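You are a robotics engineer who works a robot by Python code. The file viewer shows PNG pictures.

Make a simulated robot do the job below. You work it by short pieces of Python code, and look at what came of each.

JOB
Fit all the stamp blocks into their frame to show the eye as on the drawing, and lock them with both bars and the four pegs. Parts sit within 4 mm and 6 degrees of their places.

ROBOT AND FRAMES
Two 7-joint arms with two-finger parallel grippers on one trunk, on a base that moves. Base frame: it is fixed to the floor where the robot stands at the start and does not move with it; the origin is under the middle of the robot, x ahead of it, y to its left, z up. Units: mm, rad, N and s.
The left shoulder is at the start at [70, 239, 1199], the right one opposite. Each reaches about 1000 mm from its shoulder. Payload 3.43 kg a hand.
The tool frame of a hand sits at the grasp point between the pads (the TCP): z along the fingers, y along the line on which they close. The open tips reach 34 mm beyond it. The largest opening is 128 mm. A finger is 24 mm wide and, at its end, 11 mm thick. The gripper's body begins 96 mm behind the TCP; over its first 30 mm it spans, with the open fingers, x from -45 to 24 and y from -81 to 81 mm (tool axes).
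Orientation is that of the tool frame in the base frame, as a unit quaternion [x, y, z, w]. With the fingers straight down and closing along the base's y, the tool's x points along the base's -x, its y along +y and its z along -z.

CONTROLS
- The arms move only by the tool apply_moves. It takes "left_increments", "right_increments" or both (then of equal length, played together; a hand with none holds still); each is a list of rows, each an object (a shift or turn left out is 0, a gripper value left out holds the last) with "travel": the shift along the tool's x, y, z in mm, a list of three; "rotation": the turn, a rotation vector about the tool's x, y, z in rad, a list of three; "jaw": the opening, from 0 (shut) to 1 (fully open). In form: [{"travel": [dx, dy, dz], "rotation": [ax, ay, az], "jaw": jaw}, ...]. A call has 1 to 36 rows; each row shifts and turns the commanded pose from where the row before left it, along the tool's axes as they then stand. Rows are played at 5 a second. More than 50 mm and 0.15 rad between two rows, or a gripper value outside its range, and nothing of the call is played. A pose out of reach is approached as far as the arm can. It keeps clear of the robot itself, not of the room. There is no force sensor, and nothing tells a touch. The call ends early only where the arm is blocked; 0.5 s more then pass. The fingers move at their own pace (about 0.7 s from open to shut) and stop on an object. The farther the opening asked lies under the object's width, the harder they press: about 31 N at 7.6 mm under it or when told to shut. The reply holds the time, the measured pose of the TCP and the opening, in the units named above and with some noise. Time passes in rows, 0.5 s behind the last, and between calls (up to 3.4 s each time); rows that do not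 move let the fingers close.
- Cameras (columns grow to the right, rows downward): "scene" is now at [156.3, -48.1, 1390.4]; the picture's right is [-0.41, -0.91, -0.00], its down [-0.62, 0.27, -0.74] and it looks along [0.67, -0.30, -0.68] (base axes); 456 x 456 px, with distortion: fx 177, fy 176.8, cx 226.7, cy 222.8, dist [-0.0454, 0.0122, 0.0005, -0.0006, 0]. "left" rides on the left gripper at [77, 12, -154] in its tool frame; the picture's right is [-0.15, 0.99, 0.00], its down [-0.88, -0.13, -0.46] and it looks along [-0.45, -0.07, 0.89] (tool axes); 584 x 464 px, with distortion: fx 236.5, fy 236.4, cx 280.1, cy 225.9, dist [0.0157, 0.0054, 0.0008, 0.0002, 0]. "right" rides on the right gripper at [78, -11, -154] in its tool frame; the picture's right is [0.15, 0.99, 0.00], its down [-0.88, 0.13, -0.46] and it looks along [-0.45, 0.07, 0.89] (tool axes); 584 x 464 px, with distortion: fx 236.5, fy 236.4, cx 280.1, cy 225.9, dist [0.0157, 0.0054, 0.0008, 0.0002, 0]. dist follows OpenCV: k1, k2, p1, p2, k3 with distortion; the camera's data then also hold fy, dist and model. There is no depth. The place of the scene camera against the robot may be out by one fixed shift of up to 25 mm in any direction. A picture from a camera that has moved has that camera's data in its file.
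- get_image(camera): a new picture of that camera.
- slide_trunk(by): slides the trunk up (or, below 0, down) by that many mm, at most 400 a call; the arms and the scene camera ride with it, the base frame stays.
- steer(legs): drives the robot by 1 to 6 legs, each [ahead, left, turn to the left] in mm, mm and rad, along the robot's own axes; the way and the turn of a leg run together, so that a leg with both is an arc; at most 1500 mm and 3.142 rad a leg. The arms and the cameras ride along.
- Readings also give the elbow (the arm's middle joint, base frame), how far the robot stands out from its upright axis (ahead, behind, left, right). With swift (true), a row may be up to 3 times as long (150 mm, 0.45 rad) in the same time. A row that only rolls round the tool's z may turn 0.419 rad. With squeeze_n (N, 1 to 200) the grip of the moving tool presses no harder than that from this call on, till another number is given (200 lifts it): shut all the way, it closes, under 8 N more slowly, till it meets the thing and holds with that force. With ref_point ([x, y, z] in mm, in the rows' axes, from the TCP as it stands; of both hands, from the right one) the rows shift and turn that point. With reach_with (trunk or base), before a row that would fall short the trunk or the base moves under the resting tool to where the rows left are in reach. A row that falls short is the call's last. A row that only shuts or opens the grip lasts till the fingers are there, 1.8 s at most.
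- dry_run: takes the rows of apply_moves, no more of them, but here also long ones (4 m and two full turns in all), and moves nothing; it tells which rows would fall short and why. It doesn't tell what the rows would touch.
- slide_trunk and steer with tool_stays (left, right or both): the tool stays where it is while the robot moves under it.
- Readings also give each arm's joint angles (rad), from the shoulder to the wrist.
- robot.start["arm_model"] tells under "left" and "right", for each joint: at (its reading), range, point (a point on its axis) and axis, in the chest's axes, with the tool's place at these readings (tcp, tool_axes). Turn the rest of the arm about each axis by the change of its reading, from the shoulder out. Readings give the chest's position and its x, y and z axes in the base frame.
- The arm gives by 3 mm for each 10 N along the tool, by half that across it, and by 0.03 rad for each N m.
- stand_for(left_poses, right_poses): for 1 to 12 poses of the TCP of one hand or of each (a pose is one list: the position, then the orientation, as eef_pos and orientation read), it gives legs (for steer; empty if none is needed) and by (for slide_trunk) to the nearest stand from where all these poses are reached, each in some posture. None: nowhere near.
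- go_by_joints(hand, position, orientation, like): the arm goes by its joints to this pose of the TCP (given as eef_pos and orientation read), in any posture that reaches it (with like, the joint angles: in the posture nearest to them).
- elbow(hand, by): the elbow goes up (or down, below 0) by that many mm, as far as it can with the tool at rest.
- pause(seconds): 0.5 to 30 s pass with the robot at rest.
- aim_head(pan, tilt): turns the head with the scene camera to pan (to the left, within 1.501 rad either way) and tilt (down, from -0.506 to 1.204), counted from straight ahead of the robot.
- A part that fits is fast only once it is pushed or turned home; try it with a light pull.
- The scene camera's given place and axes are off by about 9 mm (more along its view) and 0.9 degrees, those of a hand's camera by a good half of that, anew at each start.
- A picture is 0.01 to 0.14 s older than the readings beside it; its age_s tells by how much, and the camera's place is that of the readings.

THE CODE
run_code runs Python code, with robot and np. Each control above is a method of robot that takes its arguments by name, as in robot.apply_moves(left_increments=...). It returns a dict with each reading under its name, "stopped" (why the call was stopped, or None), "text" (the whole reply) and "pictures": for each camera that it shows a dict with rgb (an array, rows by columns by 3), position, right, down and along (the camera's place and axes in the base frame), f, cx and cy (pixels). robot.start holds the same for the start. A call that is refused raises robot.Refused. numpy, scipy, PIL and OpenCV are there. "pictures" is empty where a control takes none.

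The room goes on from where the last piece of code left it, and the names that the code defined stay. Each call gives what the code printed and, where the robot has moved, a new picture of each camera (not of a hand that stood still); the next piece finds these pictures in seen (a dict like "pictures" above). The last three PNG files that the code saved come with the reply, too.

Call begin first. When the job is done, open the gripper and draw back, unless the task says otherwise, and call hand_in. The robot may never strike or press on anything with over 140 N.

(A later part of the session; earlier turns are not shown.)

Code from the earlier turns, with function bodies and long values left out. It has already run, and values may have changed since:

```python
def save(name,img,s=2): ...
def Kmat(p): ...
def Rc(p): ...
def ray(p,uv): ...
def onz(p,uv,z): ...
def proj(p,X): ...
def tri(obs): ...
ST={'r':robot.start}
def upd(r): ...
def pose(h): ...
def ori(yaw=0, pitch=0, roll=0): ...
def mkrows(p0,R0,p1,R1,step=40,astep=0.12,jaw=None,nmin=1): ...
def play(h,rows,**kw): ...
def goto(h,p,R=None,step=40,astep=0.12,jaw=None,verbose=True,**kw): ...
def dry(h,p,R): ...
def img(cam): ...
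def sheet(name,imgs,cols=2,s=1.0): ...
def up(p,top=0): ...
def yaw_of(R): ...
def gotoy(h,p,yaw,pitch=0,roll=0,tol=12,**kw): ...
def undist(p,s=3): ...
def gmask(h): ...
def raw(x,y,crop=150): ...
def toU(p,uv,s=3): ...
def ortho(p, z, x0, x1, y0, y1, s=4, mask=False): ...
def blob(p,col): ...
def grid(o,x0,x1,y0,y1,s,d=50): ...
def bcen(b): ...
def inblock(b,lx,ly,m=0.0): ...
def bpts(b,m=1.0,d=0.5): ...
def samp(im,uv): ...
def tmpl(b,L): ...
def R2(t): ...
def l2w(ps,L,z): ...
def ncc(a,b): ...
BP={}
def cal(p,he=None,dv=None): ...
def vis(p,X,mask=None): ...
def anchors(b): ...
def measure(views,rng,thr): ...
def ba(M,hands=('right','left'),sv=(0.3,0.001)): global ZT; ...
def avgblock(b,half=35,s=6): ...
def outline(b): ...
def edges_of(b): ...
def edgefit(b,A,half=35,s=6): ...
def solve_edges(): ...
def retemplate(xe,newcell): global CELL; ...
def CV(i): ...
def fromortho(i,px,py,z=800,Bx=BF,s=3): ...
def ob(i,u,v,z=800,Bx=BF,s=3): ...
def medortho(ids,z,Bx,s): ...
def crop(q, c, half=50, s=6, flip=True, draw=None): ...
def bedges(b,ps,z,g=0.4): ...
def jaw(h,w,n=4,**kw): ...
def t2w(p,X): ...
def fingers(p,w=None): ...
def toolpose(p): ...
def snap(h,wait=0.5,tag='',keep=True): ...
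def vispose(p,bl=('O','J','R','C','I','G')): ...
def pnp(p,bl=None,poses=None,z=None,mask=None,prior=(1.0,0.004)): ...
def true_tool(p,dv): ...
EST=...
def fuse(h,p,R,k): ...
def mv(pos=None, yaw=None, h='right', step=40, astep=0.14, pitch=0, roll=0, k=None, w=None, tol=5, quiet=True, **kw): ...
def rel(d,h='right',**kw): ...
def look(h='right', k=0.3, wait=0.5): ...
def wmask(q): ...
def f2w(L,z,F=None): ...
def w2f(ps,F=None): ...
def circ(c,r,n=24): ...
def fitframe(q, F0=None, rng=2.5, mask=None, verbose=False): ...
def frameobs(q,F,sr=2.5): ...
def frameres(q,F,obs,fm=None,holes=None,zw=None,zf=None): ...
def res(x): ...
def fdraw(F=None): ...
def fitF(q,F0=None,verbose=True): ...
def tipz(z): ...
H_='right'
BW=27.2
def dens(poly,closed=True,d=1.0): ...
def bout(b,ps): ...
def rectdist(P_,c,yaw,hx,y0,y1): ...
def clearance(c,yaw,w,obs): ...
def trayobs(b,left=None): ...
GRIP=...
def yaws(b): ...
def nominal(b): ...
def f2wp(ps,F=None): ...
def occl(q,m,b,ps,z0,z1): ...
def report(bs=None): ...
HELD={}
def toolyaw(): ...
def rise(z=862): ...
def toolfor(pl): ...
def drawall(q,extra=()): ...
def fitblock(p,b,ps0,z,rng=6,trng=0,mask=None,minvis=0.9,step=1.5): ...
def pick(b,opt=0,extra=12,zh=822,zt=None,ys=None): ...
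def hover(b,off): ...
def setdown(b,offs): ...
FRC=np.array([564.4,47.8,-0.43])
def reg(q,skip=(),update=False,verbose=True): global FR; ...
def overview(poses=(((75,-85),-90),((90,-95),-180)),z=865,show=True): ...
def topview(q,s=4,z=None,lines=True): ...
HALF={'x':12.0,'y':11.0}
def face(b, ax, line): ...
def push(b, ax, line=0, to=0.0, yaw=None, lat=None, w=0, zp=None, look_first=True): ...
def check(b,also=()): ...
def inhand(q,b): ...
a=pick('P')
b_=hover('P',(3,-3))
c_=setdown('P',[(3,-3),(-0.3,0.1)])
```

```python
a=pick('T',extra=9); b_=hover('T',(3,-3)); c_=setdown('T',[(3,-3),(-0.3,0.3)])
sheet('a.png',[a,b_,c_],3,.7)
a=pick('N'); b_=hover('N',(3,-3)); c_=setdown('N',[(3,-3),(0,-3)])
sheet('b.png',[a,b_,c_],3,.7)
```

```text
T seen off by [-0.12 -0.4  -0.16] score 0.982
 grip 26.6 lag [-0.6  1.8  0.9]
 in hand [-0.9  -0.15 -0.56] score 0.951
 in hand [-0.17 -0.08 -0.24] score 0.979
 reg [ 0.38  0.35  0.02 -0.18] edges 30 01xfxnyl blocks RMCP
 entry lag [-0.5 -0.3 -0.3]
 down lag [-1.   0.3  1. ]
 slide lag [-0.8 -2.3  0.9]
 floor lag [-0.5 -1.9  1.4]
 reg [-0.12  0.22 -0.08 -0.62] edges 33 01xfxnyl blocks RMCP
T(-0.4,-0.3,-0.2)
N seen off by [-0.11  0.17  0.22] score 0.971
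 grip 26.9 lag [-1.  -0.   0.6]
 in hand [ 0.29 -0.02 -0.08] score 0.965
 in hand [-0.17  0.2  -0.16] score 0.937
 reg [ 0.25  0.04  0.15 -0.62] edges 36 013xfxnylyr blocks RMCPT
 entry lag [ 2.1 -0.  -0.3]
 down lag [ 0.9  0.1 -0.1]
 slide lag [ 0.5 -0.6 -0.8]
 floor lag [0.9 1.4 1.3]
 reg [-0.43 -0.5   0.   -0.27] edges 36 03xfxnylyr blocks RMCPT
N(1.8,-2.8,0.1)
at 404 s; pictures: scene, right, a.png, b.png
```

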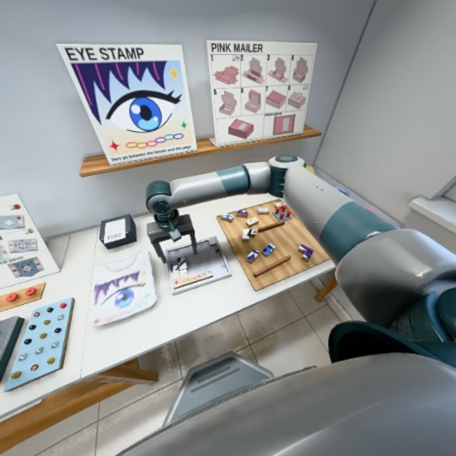

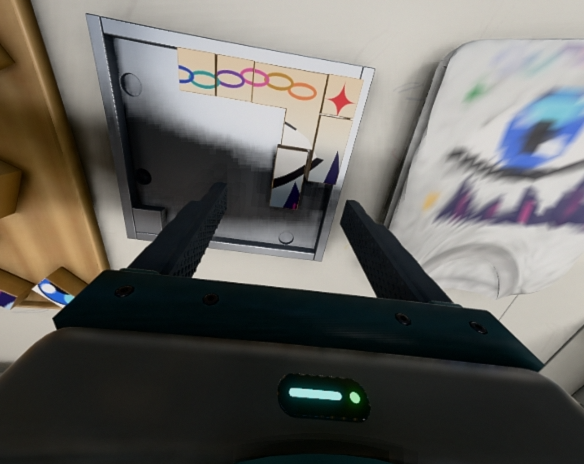

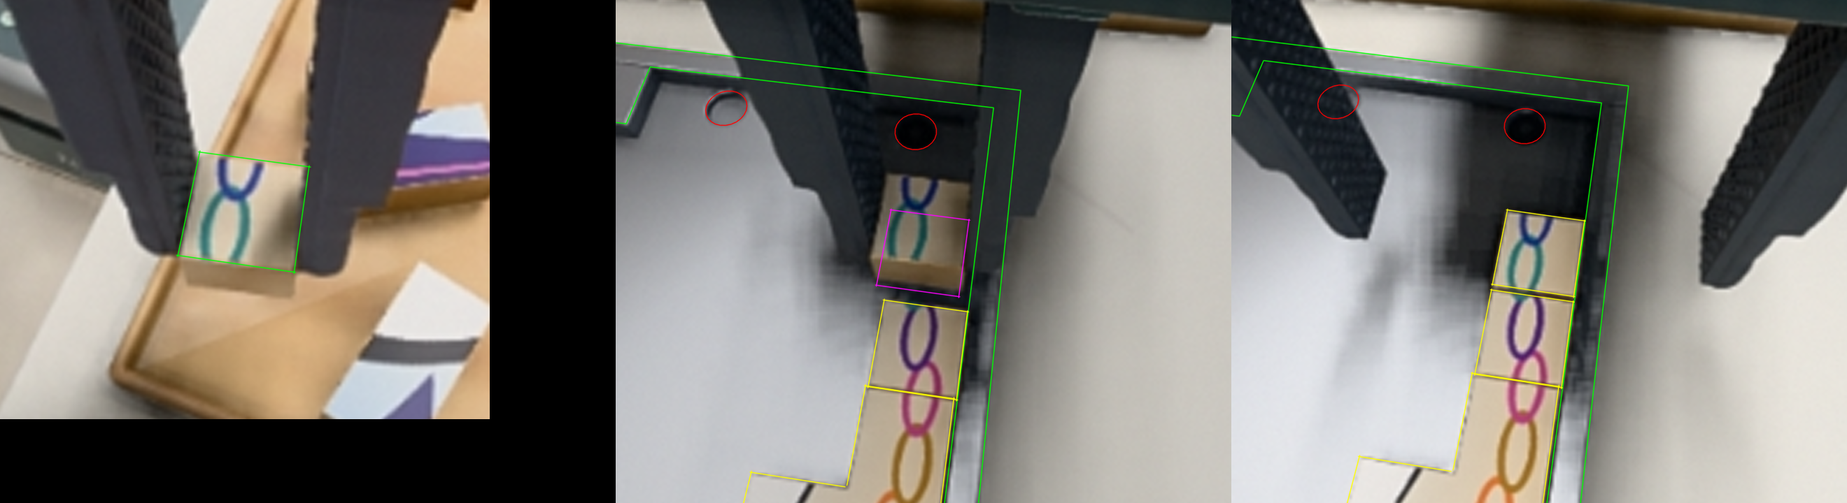

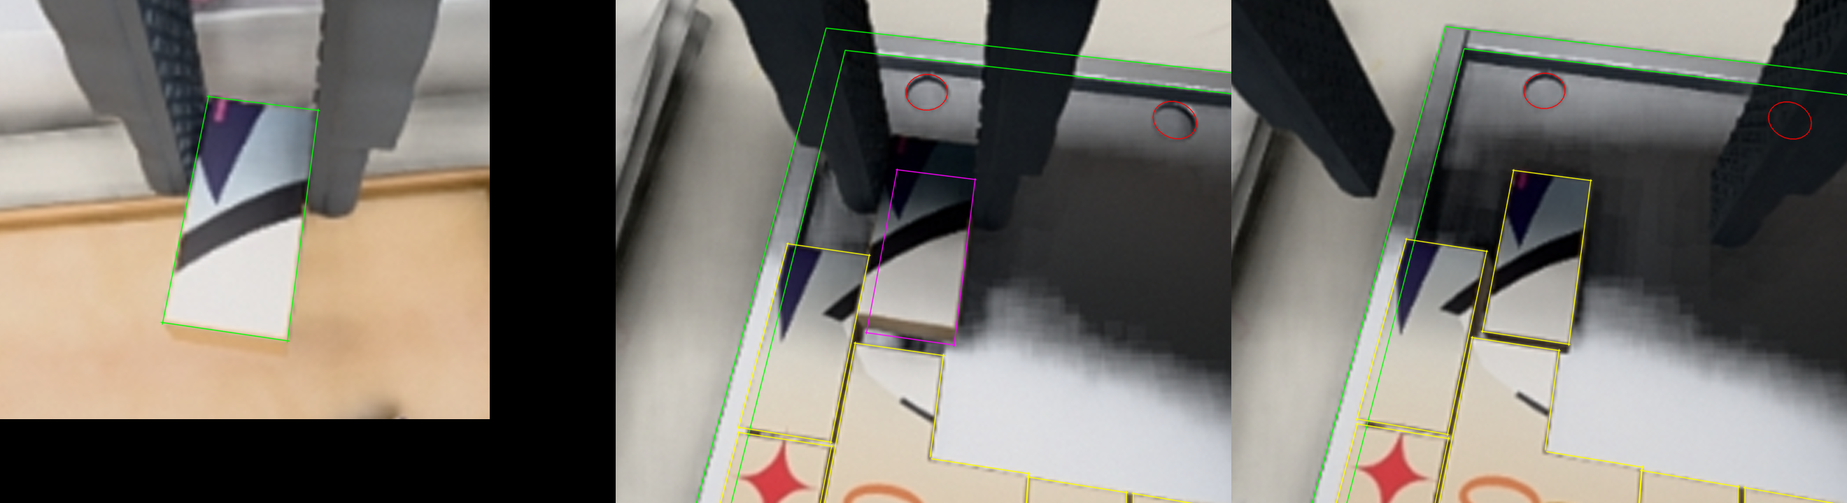

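```python
a=pick('A'); b_=hover('A',(5,-1.7)); c_=setdown('A',[(5,-1.7),(-0.6,-0.8),(-0.6,0.2)])
sheet('a.png',[a,b_,c_],3,.7)
q=look(); reg(q,skip=('A','N')); report()
push('N',1,line=0,lat=-2,to=0.3,yaw=0)
save('b.png',check('N',('A',)),1)
```

```text
A seen off by [-1.05 -0.82 -0.12] score 0.872
 grip 54.8 lag [ 0.3 -1.2 -0. ]
 in hand [-0.34 -0.19  0.19] score 0.798
 in hand [ 0.07 -0.17  0.31] score 0.920
 reg [-0.85  0.57  0.06  0.16] edges 19 13ylyr blocks RMCPN
 entry lag [-0.1 -1.   0. ]
 down lag [-0.4 -1.  -0.2]
 slide lag [ 0.7  0.2 -0.1]
 slide lag [ 1.   1.2 -0.9]
 floor lag [0.9 1.3 0.8]
 reg [ 0.2   0.65  0.17 -0.57] edges 22 03xnylyr blocks RMCPTN
A(-0.7,-0.1,0.1)
 reg [ 0.24  0.68  0.16 -0.31] edges 22 03xnylyr blocks RMCPT
R(-0.4,0.0,0.0)  M(-0.0,0.3,-0.5)  C(0.4,-0.2,0.2)  P(-0.4,0.7,0.0)  T(-0.4,-0.3,-0.2)  N(-0.8,-3.0,0.4)  A(-0.9,-0.0,0.1)
 reg [ 0.61  0.7   0.19 -0.24] edges 21 03xnyr blocks RMCPT
 push N Y by 3.3 lag [ 0.9  0.6 -0.2]
 reg [ 0.33 -0.82 -0.04 -0.22] edges 23 03xfxnylyr blocks RMCPT
N(-0.9,1.1,0.3)  A(-1.2,0.4,0.3)
at 444 s; pictures: scene, right, a.png, b.png
```

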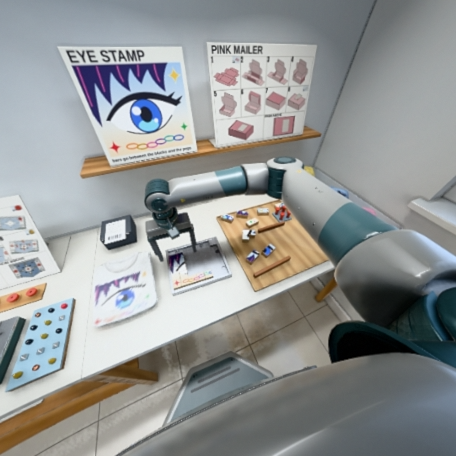

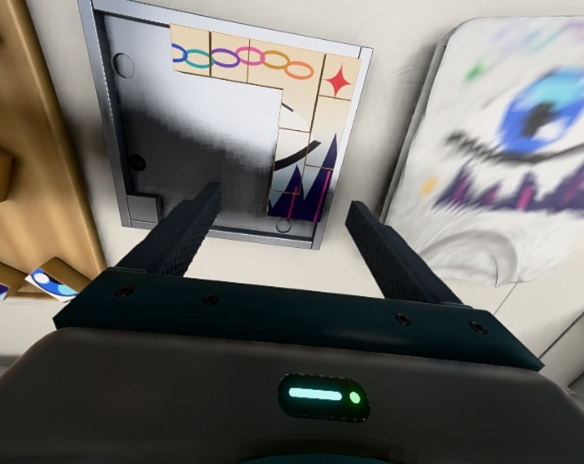

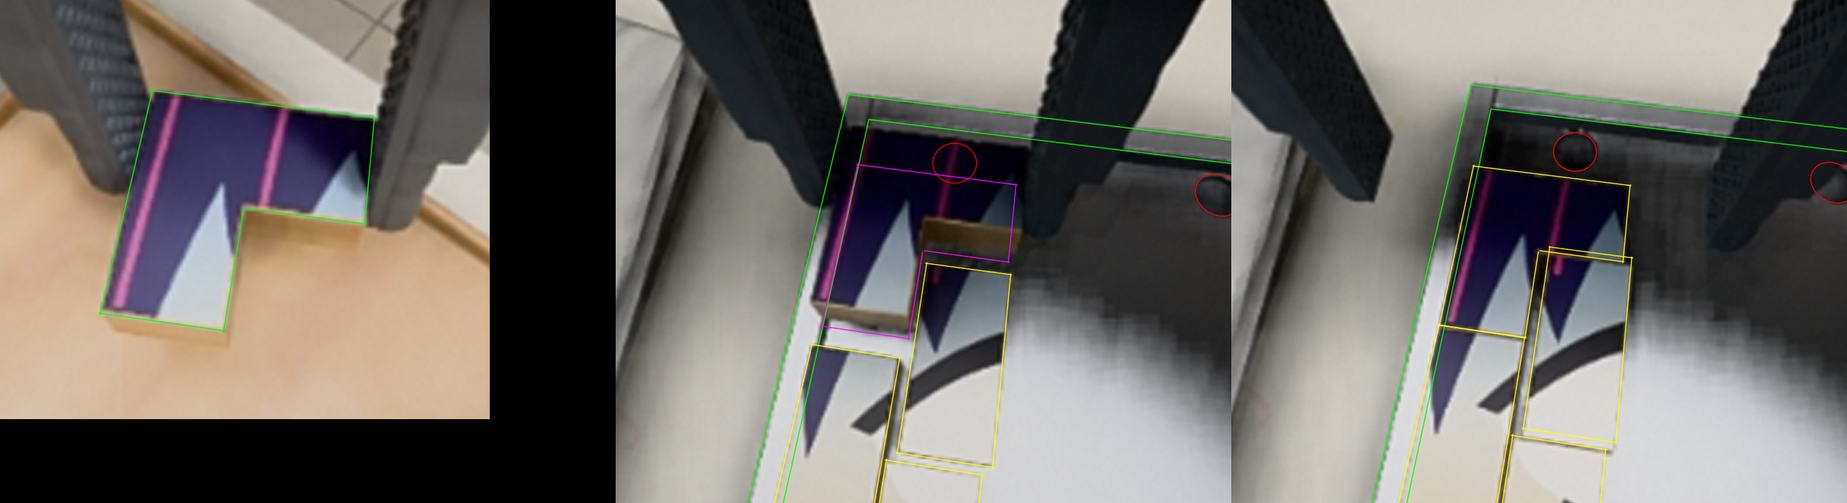

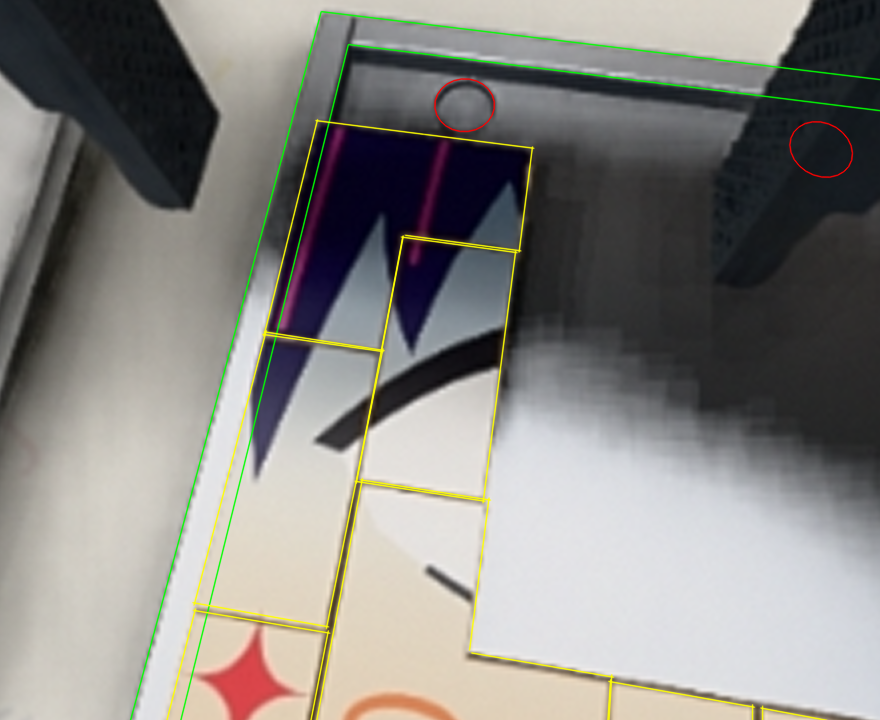

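```python
overview((((80,-70),-90),))
a=pick('K'); b_=hover('K',(3.5,-16.5)); c_=setdown('K',[(3.5,-16.5),(1,-16.5)])
push('K',1,to=0.0,yaw=0,look_first=False)
d_=check('K')
sheet('a.png',[a,b_,c_,d_],2,.8)
```

```text
reg [ 0.58 -0.18  0.13 -0.41] edges 32 013xfxnyl blocks 
R(-0.8,0.1,-0.1)  M(-1.3,0.4,-0.3)  C(-0.8,-0.3,0.4)  P(-0.9,0.8,0.4)  T(-0.8,-0.5,0.1)  N(-1.4,0.9,0.1)  A(-1.5,0.1,0.3)
K seen off by [-0.49 -0.34 -0.2 ] score 0.970
 grip 26.7 lag [-0.1 -0.2 -0.1]
 in hand [-0.22 -0.11 -0.23] score 0.940
 in hand [-0.03 -0.03  0.23] score 0.906
 reg [ 0.8   0.07  0.11 -0.15] edges 0  blocks RMCPT
 entry lag [-1.5  0.3 -1. ]
 down lag [-0.6 -0.5  0.3]
 slide lag [-0.5 -0.5 -0.7]
 floor lag [-0.2 -0.5 -0.7]
 reg [1.16 0.12 0.01 0.44] edges 8 01yr blocks RCPTN
K(0.4,-16.8,0.4)
Traceback (most recent call last):
  File "code55", line 4, in <module>
    push('K',1,to=0.0,yaw=0,look_first=False)
    ~~~~^^^^^^^^^^^^^^^^^^^^^^^^^^^^^^^^^^^^^
  File "code49", line 22, in push
    mv([*f2w(a,0)[0,:2],tipz(824)],yaw+FR[2],k=0); d=mv([*f2w(a,0)[0,:2],tipz(zp+6)],step=6,k=0); assert d[2]<2.8,'blocked'
                                                                                                         ^^^^^^^^
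AssertionError: blocked
at 476 s; pictures: scene, right
```

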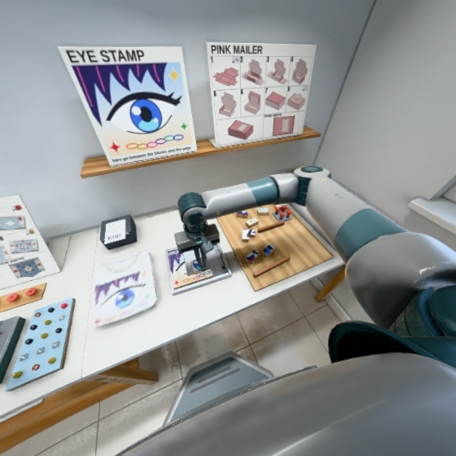

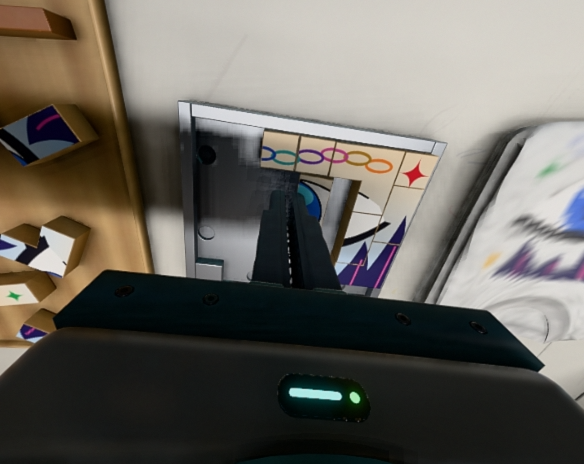

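```python
print(ST['r']['right_gripper_width'],np.array(ST['r']['right_eef_pos'])-EST['right'][0])
mv([*EST['right'][0][:2],tipz(826)],step=8,k=0)
_push=push
def setjaw(w):
    for i in range(4):
        if abs(ST['r'][H_+'_gripper_width']-w)<1.2: return
        jaw(H_,w,1)
    assert abs(ST['r'][H_+'_gripper_width']-w)<2,'jaws not there'
def push(b,ax,line=0,to=0.0,yaw=None,lat=None,w=0,zp=None,look_first=True):
    rise(824); setjaw(w); _push(b,ax,line,to,yaw,lat,w,zp,look_first)
setjaw(0)
save('a.png',check('K'),1)
```

```text
4.1 [-0.205  1.544  3.7  ]
 reg [ 0.73  0.64 -0.1   0.03] edges 31 013xnyr blocks RMCPTN
K(1.1,-15.2,0.2)
at 478 s; pictures: scene, right, a.png
```

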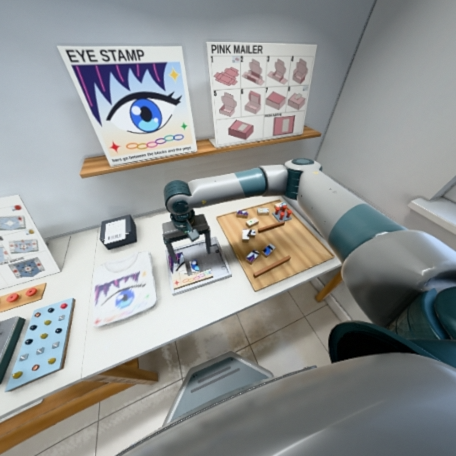

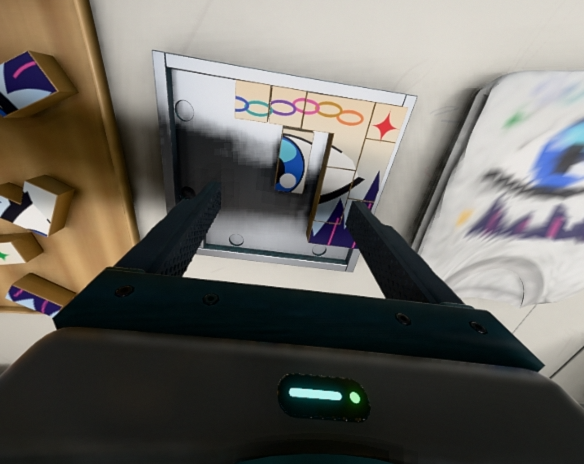

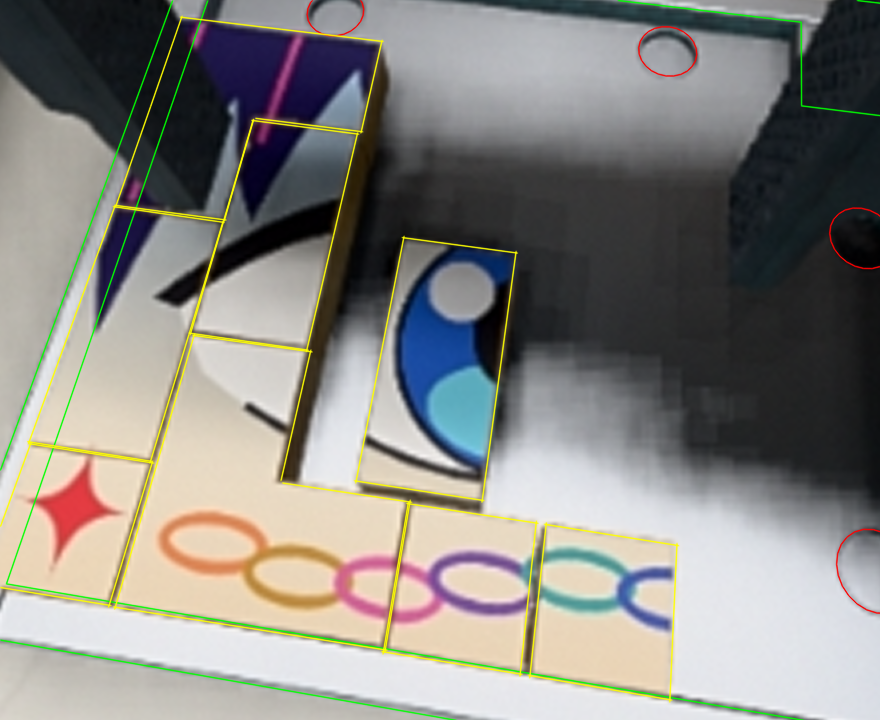

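```python
_mv=mv
def mv(pos=None,yaw=None,**kw):
    d=_mv(pos,yaw,**kw)
    if kw.get('w') is not None and kw.get('h','right')=='right': setjaw(kw['w'])
    return d
push('K',1,to=0.0,yaw=0)
push('K',0,to=-0.5,yaw=0,lat=-2)
d_=check('K')
a=pick('L',extra=10,zh=840); b_=hover('L',(3.5,-16.5))
sheet('a.png',[d_,a,b_],3,.7)
```

```text
reg [1.8  0.36 0.18 0.45] edges 0  blocks RMCPTNA
 push K Y by 15.2 lag [-0.8 -0.8 -0.2]
 reg [ 0.2  -0.78  0.06 -0.11] edges 29 13xnyr blocks RMCPTN
 push K X by 1.6 lag [ 0.2 -0.5 -1.5]
 reg [1.03 0.33 0.01 0.49] edges 30 013xnyr blocks RMCPTNA
K(-0.8,0.0,0.5)
L seen off by [-0.51  0.66  0.37] score 0.933
 grip 54.7 lag [0.1 0.3 0.1]
 in hand [ 0.23 -0.03  0.01] score 0.904
 in hand [-0.07  0.12  0.03] score 0.917
 reg [1.59 0.07 0.02 0.35] edges 0  blocks RMCPT
at 523 s; pictures: scene, right, a.png
```

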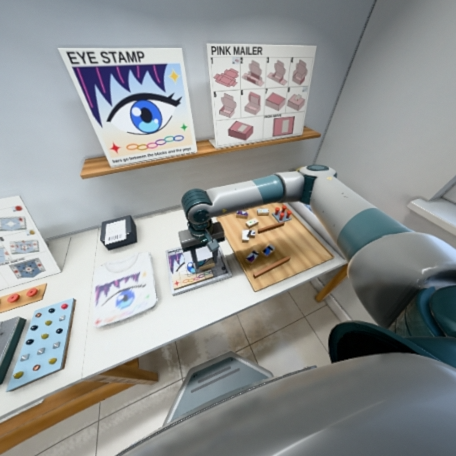

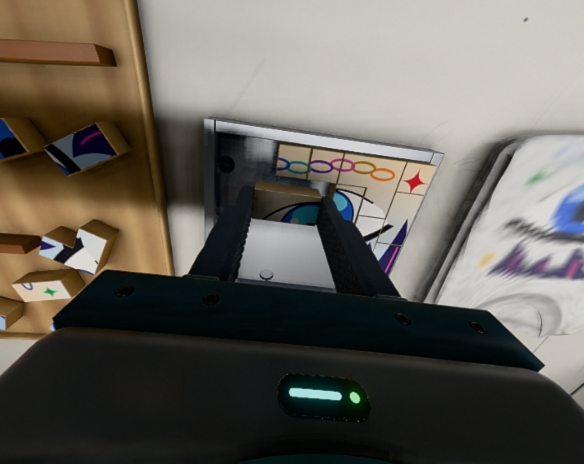

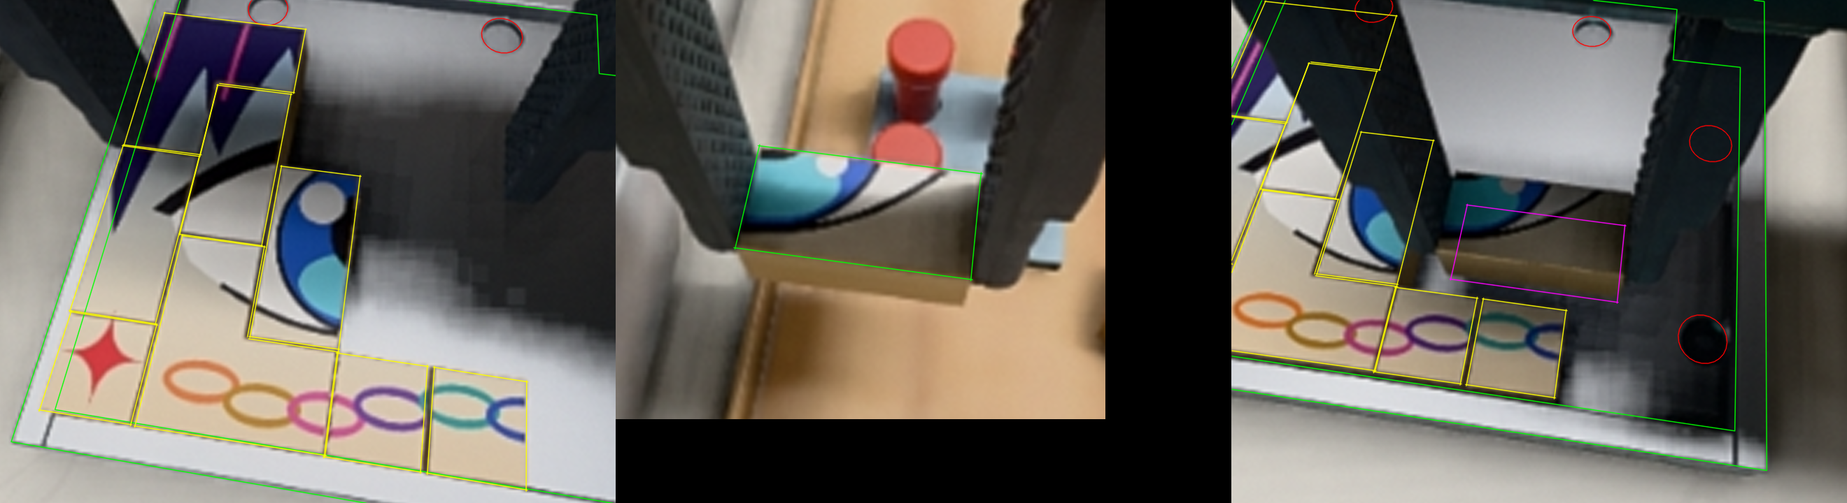

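```python
c_=setdown('L',[(3.5,-16.5),(1,-16.5)])
push('L',1,to=0.2,yaw=0); push('L',0,to=-0.5,yaw=0); d_=check('L')
a=pick('I'); b_=hover('I',(3,-16.5)); c_=setdown('I',[(3,-16.5),(0.8,-16.5)])
push('I',1,to=0.4,yaw=0); push('I',0,to=-0.8,yaw=0,lat=-2); e_=check('I')
sheet('a.png',[d_,a,c_,e_],2,.8)
```

```text
entry lag [ 0.1  0.7 -0.4]
 down lag [-0.8  0.   0.3]
 slide lag [ 0.1  0.2 -0.7]
 floor lag [0.5 0.3 0.5]
 reg [0.77 0.1  0.02 0.37] edges 8 12 blocks RCPT
L(1.7,-16.6,-0.0)
 reg [ 0.6  -0.01  0.15  0.09] edges 0  blocks RMCPTNAK
 push L Y by 16.8 lag [-0.8 -1.4  0.5]
 reg [ 0.36  0.58 -0.04  0.6 ] edges 25 23xnyr blocks RMCPTNAK
 push L X by 2.1 lag [-0.4 -1.2  0.1]
 reg [0.08 0.15 0.07 0.61] edges 24 013xnyr blocks RMCPTK
L(-0.6,-1.5,0.4)
I seen off by [-0.52  0.84 -0.02] score 0.985
 grip 26.9 lag [0.7 0.1 0.2]
 in hand [ 0.55  0.01 -0.1 ] score 0.977
 in hand [ 0.1  -0.12 -0.12] score 0.949
 reg [ 0.3  -0.07 -0.06  0.43] edges 23 3xnyr blocks RMCPTNKL
 entry lag [0.7 0.9 0.6]
 down lag [1.  0.1 0. ]
 slide lag [1.1 0.5 0.3]
 floor lag [-0.2  1.2  0.2]
 reg [ 0.3  -0.36  0.1  -0.09] edges 32 013xfxnyr blocks RMCPTNKL
I(1.0,-15.9,-0.4)
 reg [ 0.62 -0.44  0.16 -0.3 ] edges 29 03xnyr blocks RMCPTNAKL
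 push I Y by 16.3 lag [-1.3  0.9  0.8]
 reg [-0.01 -0.07 -0.17 -0.51] edges 21 013xfylyr blocks MNAKL
 push I X by 1.8 lag [1.1 1.4 0.3]
 reg [ 0.72 -0.71  0.07  0.05] edges 13 3xfyr blocks RMCPNAKL
I(-1.5,-0.2,-0.5)
at 604 s; pictures: scene, right, a.png
```

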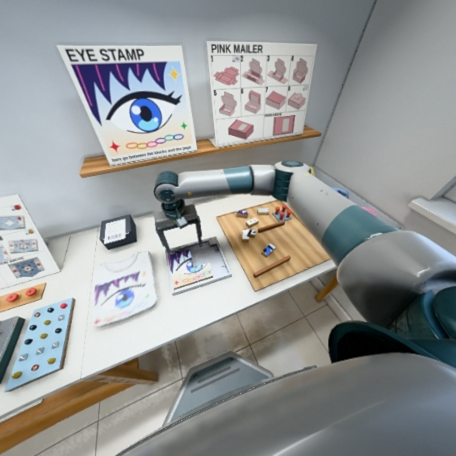

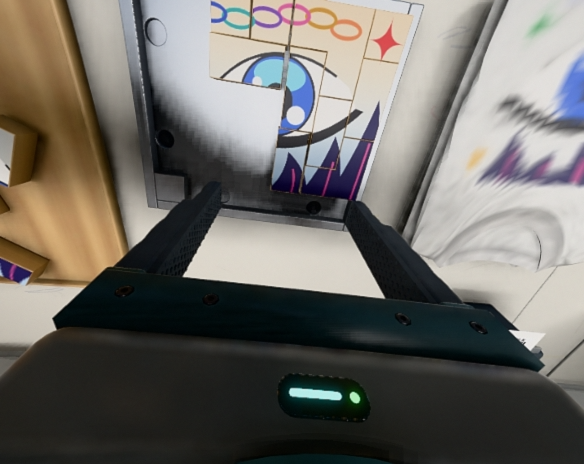

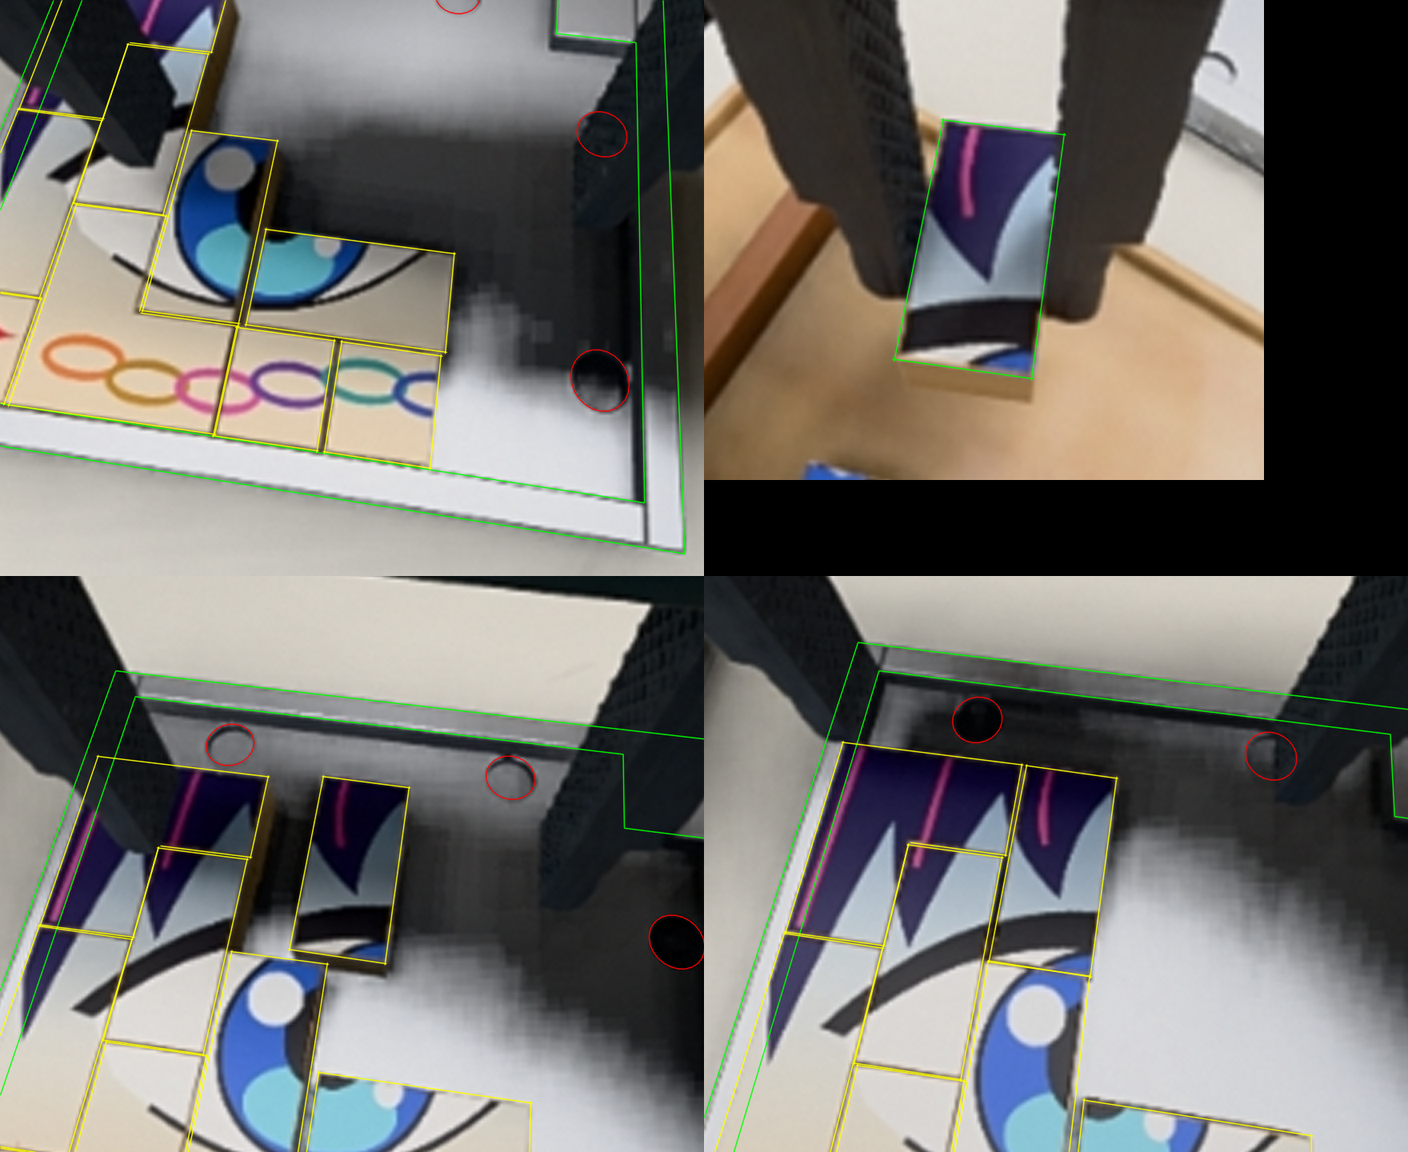

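```python
HALF['y']=10.3
push('L',1,to=0.5,yaw=0,lat=-8)
overview((((80,-80),-90),))
a=pick('J'); b_=hover('J',(3,-16.5)); c_=setdown('J',[(3,-16.5),(0.8,-16.5)])
push('J',1,to=0.3,yaw=0); push('J',0,to=-0.7,yaw=0,lat=-4); e_=check('J')
sheet('a.png',[a,c_,e_],3,.7)
c=BP['G'][:2]; print(dry('right',[*c,tipz(855)],ori(12.5)),dry('right',[*c,tipz(799)],ori(14)))
```

```text
reg [0.58 0.15 0.15 0.28] edges 0  blocks RMCPTNAK
 push L Y by 2.0 lag [-1.3 -0.2 -0.5]
 reg [ 0.8  -0.28 -0.   -0.53] edges 35 013xfxnyl blocks 
R(-0.6,0.3,-0.1)  M(-1.2,0.5,-0.2)  C(-0.6,1.0,0.3)  P(-0.7,0.9,0.2)  T(-0.6,-0.2,-0.1)  N(-1.3,1.2,-0.3)  A(-1.5,0.3,0.4)  K(-0.7,1.5,0.3)  L(-0.8,0.3,0.1)  I(-1.6,0.2,-0.7)
J seen off by [-0.21 -0.58  0.12] score 0.990
 grip 26.7 lag [-1.1  2.5 -1.5]
 in hand [ 0.31 -0.69 -0.5 ] score 0.968
 in hand [0.22 0.18 0.02] score 0.933
 reg [ 0.9  -0.72 -0.03  0.05] edges 28 23xnyr blocks RMCPTNKL
 entry lag [-0.7 -0.2 -0.7]
 down lag [-1.1  1.4 -0.2]
 slide lag [-1.4  0.8 -0.9]
 floor lag [-0.8  0.2  0.8]
 reg [ 1.12  0.12 -0.06  0.08] edges 30 013xnyr blocks RMCPTKLI
J(0.2,-16.5,0.8)
 reg [ 0.47 -1.13  0.17 -0.43] edges 32 023xnyr blocks RMCPTNAKLI
 push J Y by 16.8 lag [-0.7 -0.9 -0.6]
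 reg [ 0.89 -0.15 -0.06  0.16] edges 25 013xnylyr blocks RMCPTNAKLI
 push J X by 0.8 lag [ 0.  -0.7 -1.8]
 reg [ 0.35 -0.09 -0.06  0.27] edges 33 013xnyr blocks RMCPTNKLI
J(0.0,-0.4,1.1)
every row is in reach every row is in reach
at 665 s; pictures: scene, right, a.png
```

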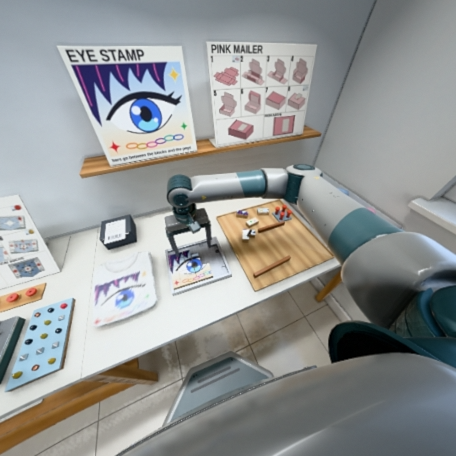

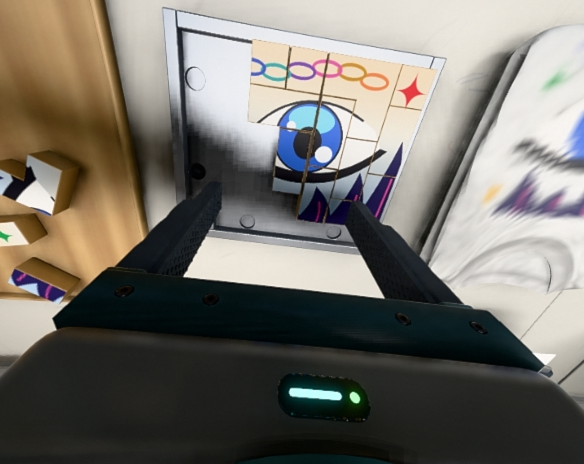

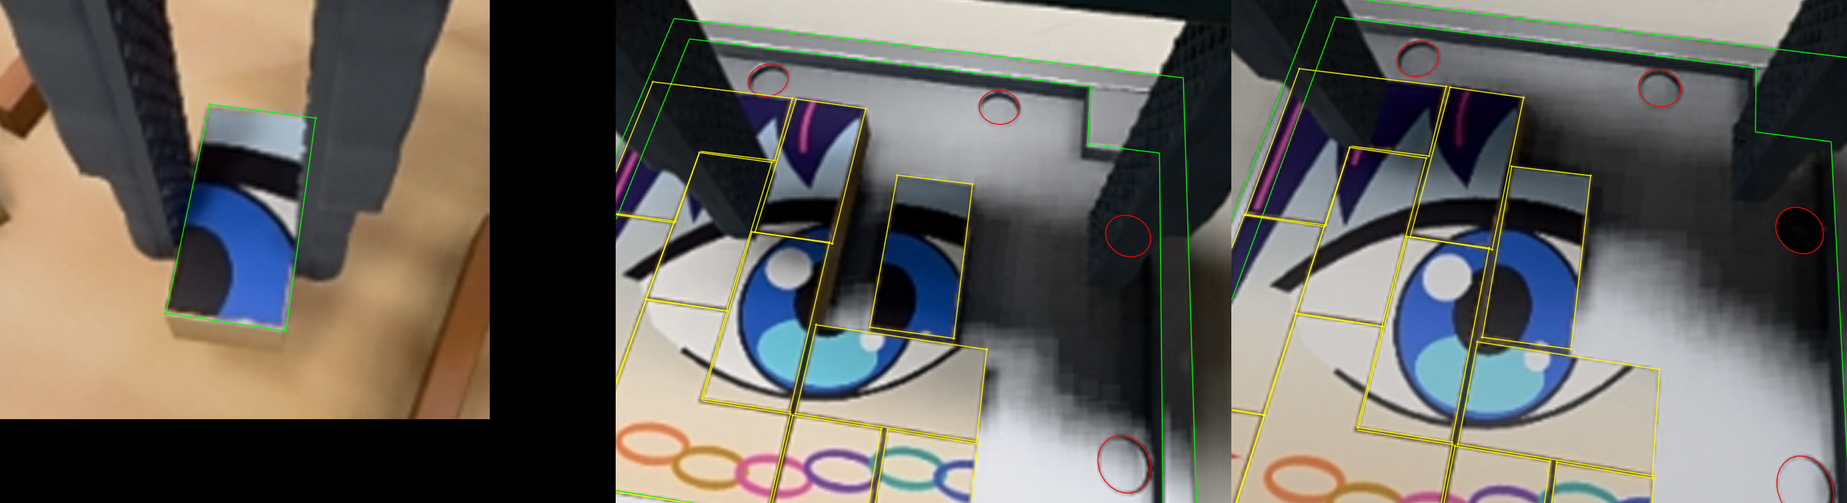

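```python
FRC[0]+=0.5
a=pick('G',ys=(-90,BP['G'][2]-90)); b_=hover('G',(3,-3)); c_=setdown('G',[(3,-3),(-0.5,0.6)])
sheet('a.png',[a,b_,c_],3,.7)
a=pick('O'); b_=hover('O',(3.5,-16.5)); c_=setdown('O',[(3.5,-16.5),(1.2,-16.5)])
push('O',1,line=-14,lat=-10,to=0.6,yaw=0); push('O',0,line=14,lat=9,to=-0.9,yaw=0); e_=check('O',('J',))
sheet('b.png',[a,c_,e_],3,.7)
```

```text
G seen off by [-0.28  0.16  0.14] score 0.957
 grip 54.8 lag [-0.3 -0.7 -0.9]
 in hand [-0.39  0.06 -0.22] score 0.931
 in hand [-0.07  0.07  0.36] score 0.954
 reg [-0.01 -0.72  0.   -0.57] edges 22 01xfxnyr blocks CPTNAKLIJ
 entry lag [-0.7 -0.6  0.6]
 down lag [-0.6 -0.9  0.9]
 slide lag [-0.7 -0.6  0.8]
 floor lag [-1.1  0.4  0.7]
 reg [ 0.6  -0.81 -0.03 -0.47] edges 23 01xfxnyr blocks CPTNAKLIJ
G(-0.4,0.1,0.2)
O seen off by [-1.03  0.25 -0.02] score 0.992
 grip 55.0 lag [0.7 1.3 0.2]
 in hand [ 0.22 -0.16 -0.25] score 0.971
 in hand [-0.15 -0.25 -0.51] score 0.974
 reg [ 0.02 -0.43 -0.04  0.14] edges 23 13xnyr blocks RMCPTNAKLG
 entry lag [-0.2  0.8  0.3]
 down lag [-0.2 -0.7  0.2]
 slide lag [ 0.3  0.1 -0.7]
 floor lag [ 0.2 -0.5  0.6]
 reg [-0.18 -0.17  0.05  0.46] edges 31 123xnyr blocks RMCPTKLG
O(1.5,-17.0,-0.0)
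 reg [ 0.75 -0.13 -0.01  0.79] edges 21 03xn blocks RMCPTNAKLIJG
 push O Y by 17.8 lag [ 0.3 -0.4  0.5]
 reg [-0.06 -0.08  0.07  0.42] edges 28 023xfxnyr blocks RMCPTNAKLIJG
 push O X by 2.5 lag [ 1.  -0.8 -0.6]
 reg [-0.42  0.24  0.1  -0.24] edges 33 13xfxnyr blocks RMCPTNKLG
O(-0.0,0.3,-0.2)  J(-0.1,1.9,0.3)
at 731 s; pictures: scene, right, a.png, b.png
```

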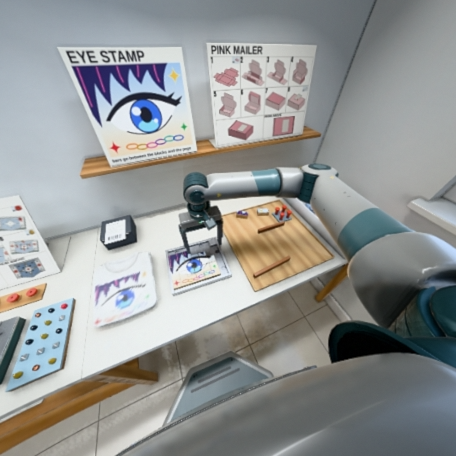

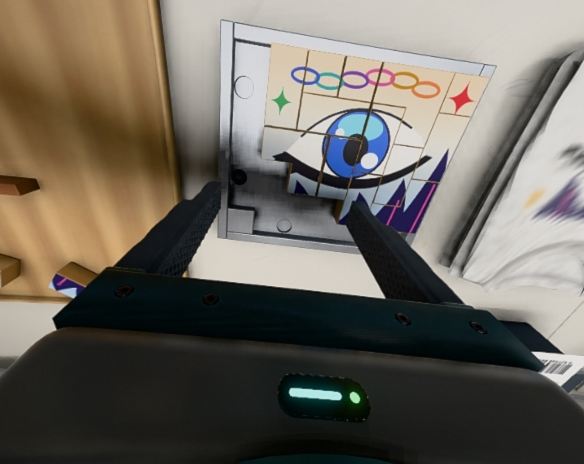

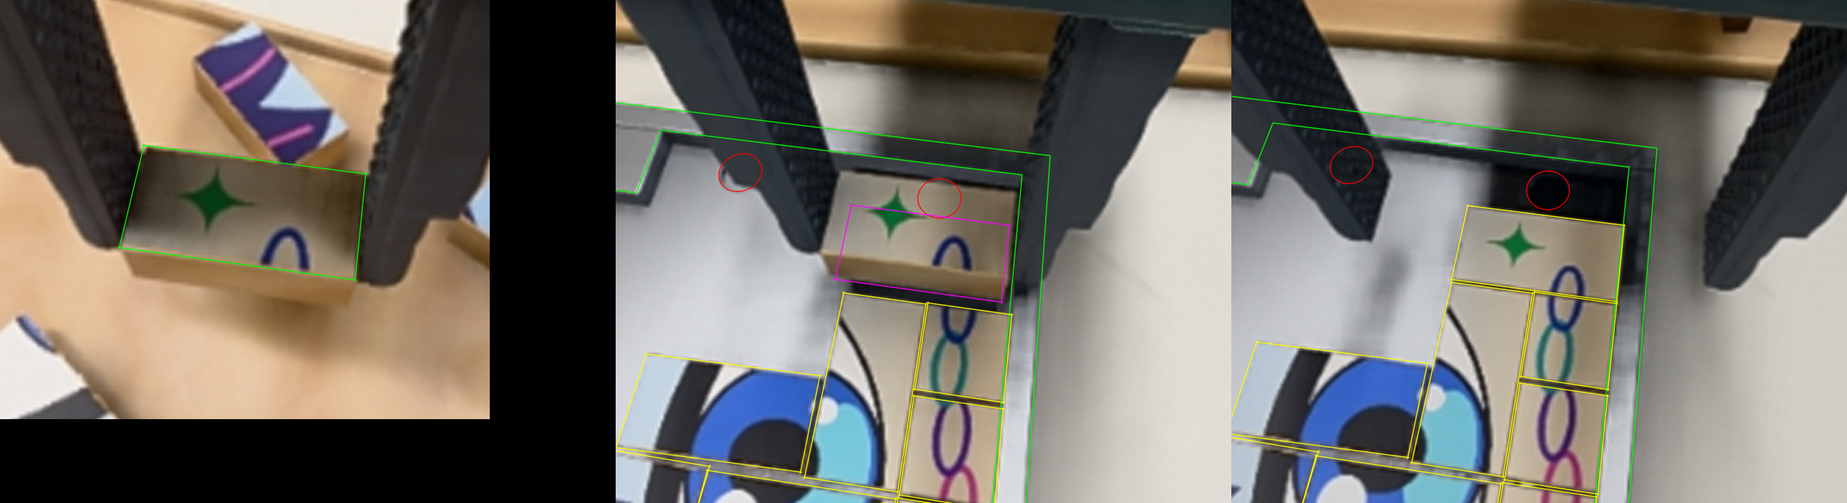

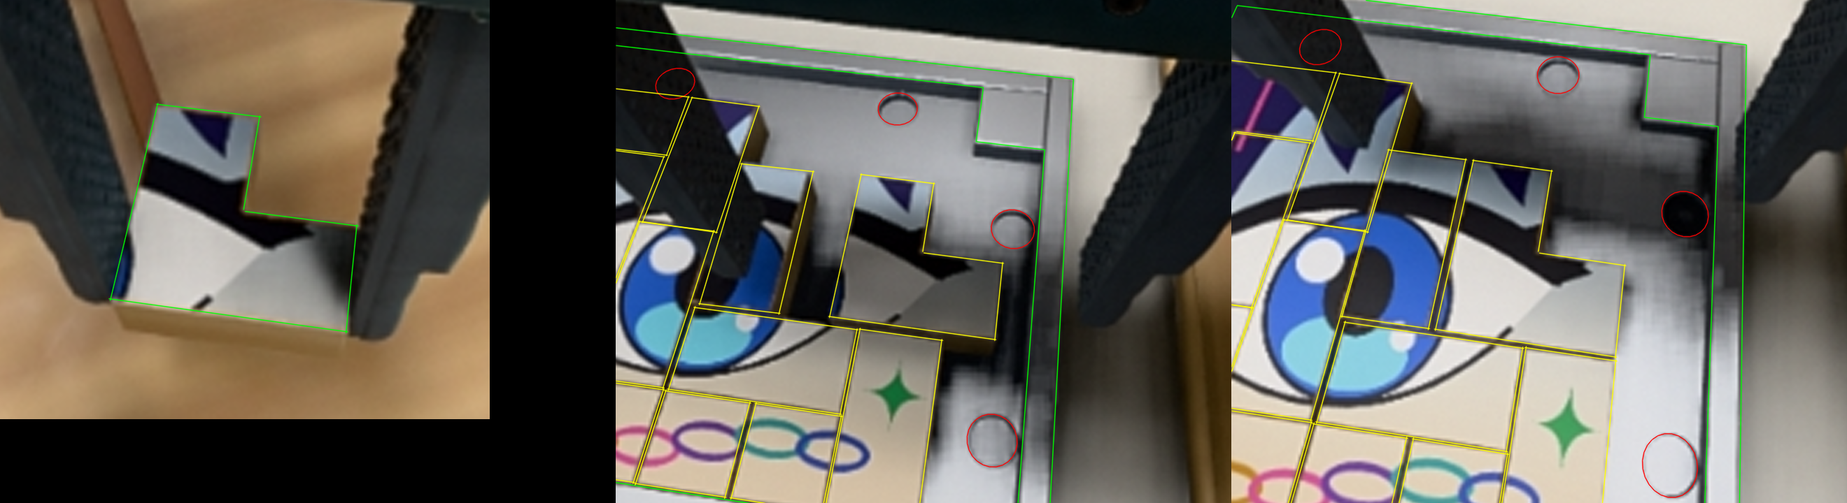

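```python
push('O',0,line=14,lat=12,to=-1.5,yaw=0)
overview((((80,-90),-90),))
GRIP['H']=('y',(0,0),BW+28); ax,gp,w=GRIP['H']; print(yaws('H'),clearance(BP['H'][:2],yaws('H')[0][1],w+12,trayobs('H')))
a=pick('H'); b_=hover('H',(3.5,-16.5)); c_=setdown('H',[(3.5,-16.5),(1.2,-16.5)])
push('H',1,to=0.6,yaw=0); push('H',0,to=-1.5,yaw=0); e_=check('H',('J','O'))
sheet('a.png',[a,c_,e_],3,.7)
```

```text
reg [-0.11  0.54  0.24  0.08] edges 25 03xnyr blocks RMCPTNAKLIJG
 push O X by 1.3 lag [ 0.6 -1.6  0.2]
 reg [-0.25 -0.12  0.06 -0.25] edges 33 01xfxnyl blocks 
R(-0.6,0.2,0.1)  M(-1.2,0.4,0.1)  C(-0.6,0.8,0.4)  P(-0.6,0.7,0.2)  T(-0.5,-0.4,-0.1)  N(-1.2,1.1,-0.1)  A(-1.3,0.3,0.4)  K(-0.6,1.4,0.3)  L(-0.6,0.0,0.3)  I(-1.2,1.0,-1.8)  J(-0.1,1.7,0.0)  G(-0.3,-0.1,0.5)  O(-0.6,-0.1,-0.1)
[(0, np.float64(-212.37167752728146)), (-180, np.float64(-32.37167752728146))] (np.float64(29.10977425587556), 'Y')
H seen off by [-0.71  0.19  0.47] score 0.959
 grip 54.6 lag [ 1.  -0.1  0.3]
 in hand [-0.25 -0.04  0.07] score 0.838
 in hand [0.04 0.1  0.18] score 0.954
 reg [-0.36 -0.59  0.05  0.57] edges 23 23xfxnyr blocks RMCPTNAKLIJGO
 entry lag [-1.6  1.  -0.5]
 down lag [ 0.2  0.4 -0.4]
 slide lag [0.6 0.4 0. ]
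 floor lag [-0.7  0.4  0.6]
 reg [-0.14 -0.47  0.03  0.11] edges 27 13xfxnyr blocks RMCPTNAKLIJGO
H(1.1,-16.3,0.2)
 reg [ 0.48 -0.93  0.03  0.6 ] edges 37 023xnyr blocks RMCPTNAKLIJGO
 push H Y by 16.6 lag [ 0.2  1.1 -0.4]
 reg [-0.22 -0.24 -0.06  0.46] edges 35 023xfylyr blocks MNAKLIJO
 push H X by 2.5 lag [-0.1 -0.4 -1.4]
 reg [-0.2  -0.35 -0.01  0.45] edges 23 23xfyr blocks RMCNAKLI
H(-0.7,0.2,0.3)  J(-0.3,1.5,-0.0)  O(-0.7,-0.1,-0.2)
at 794 s; pictures: scene, right, a.png
```

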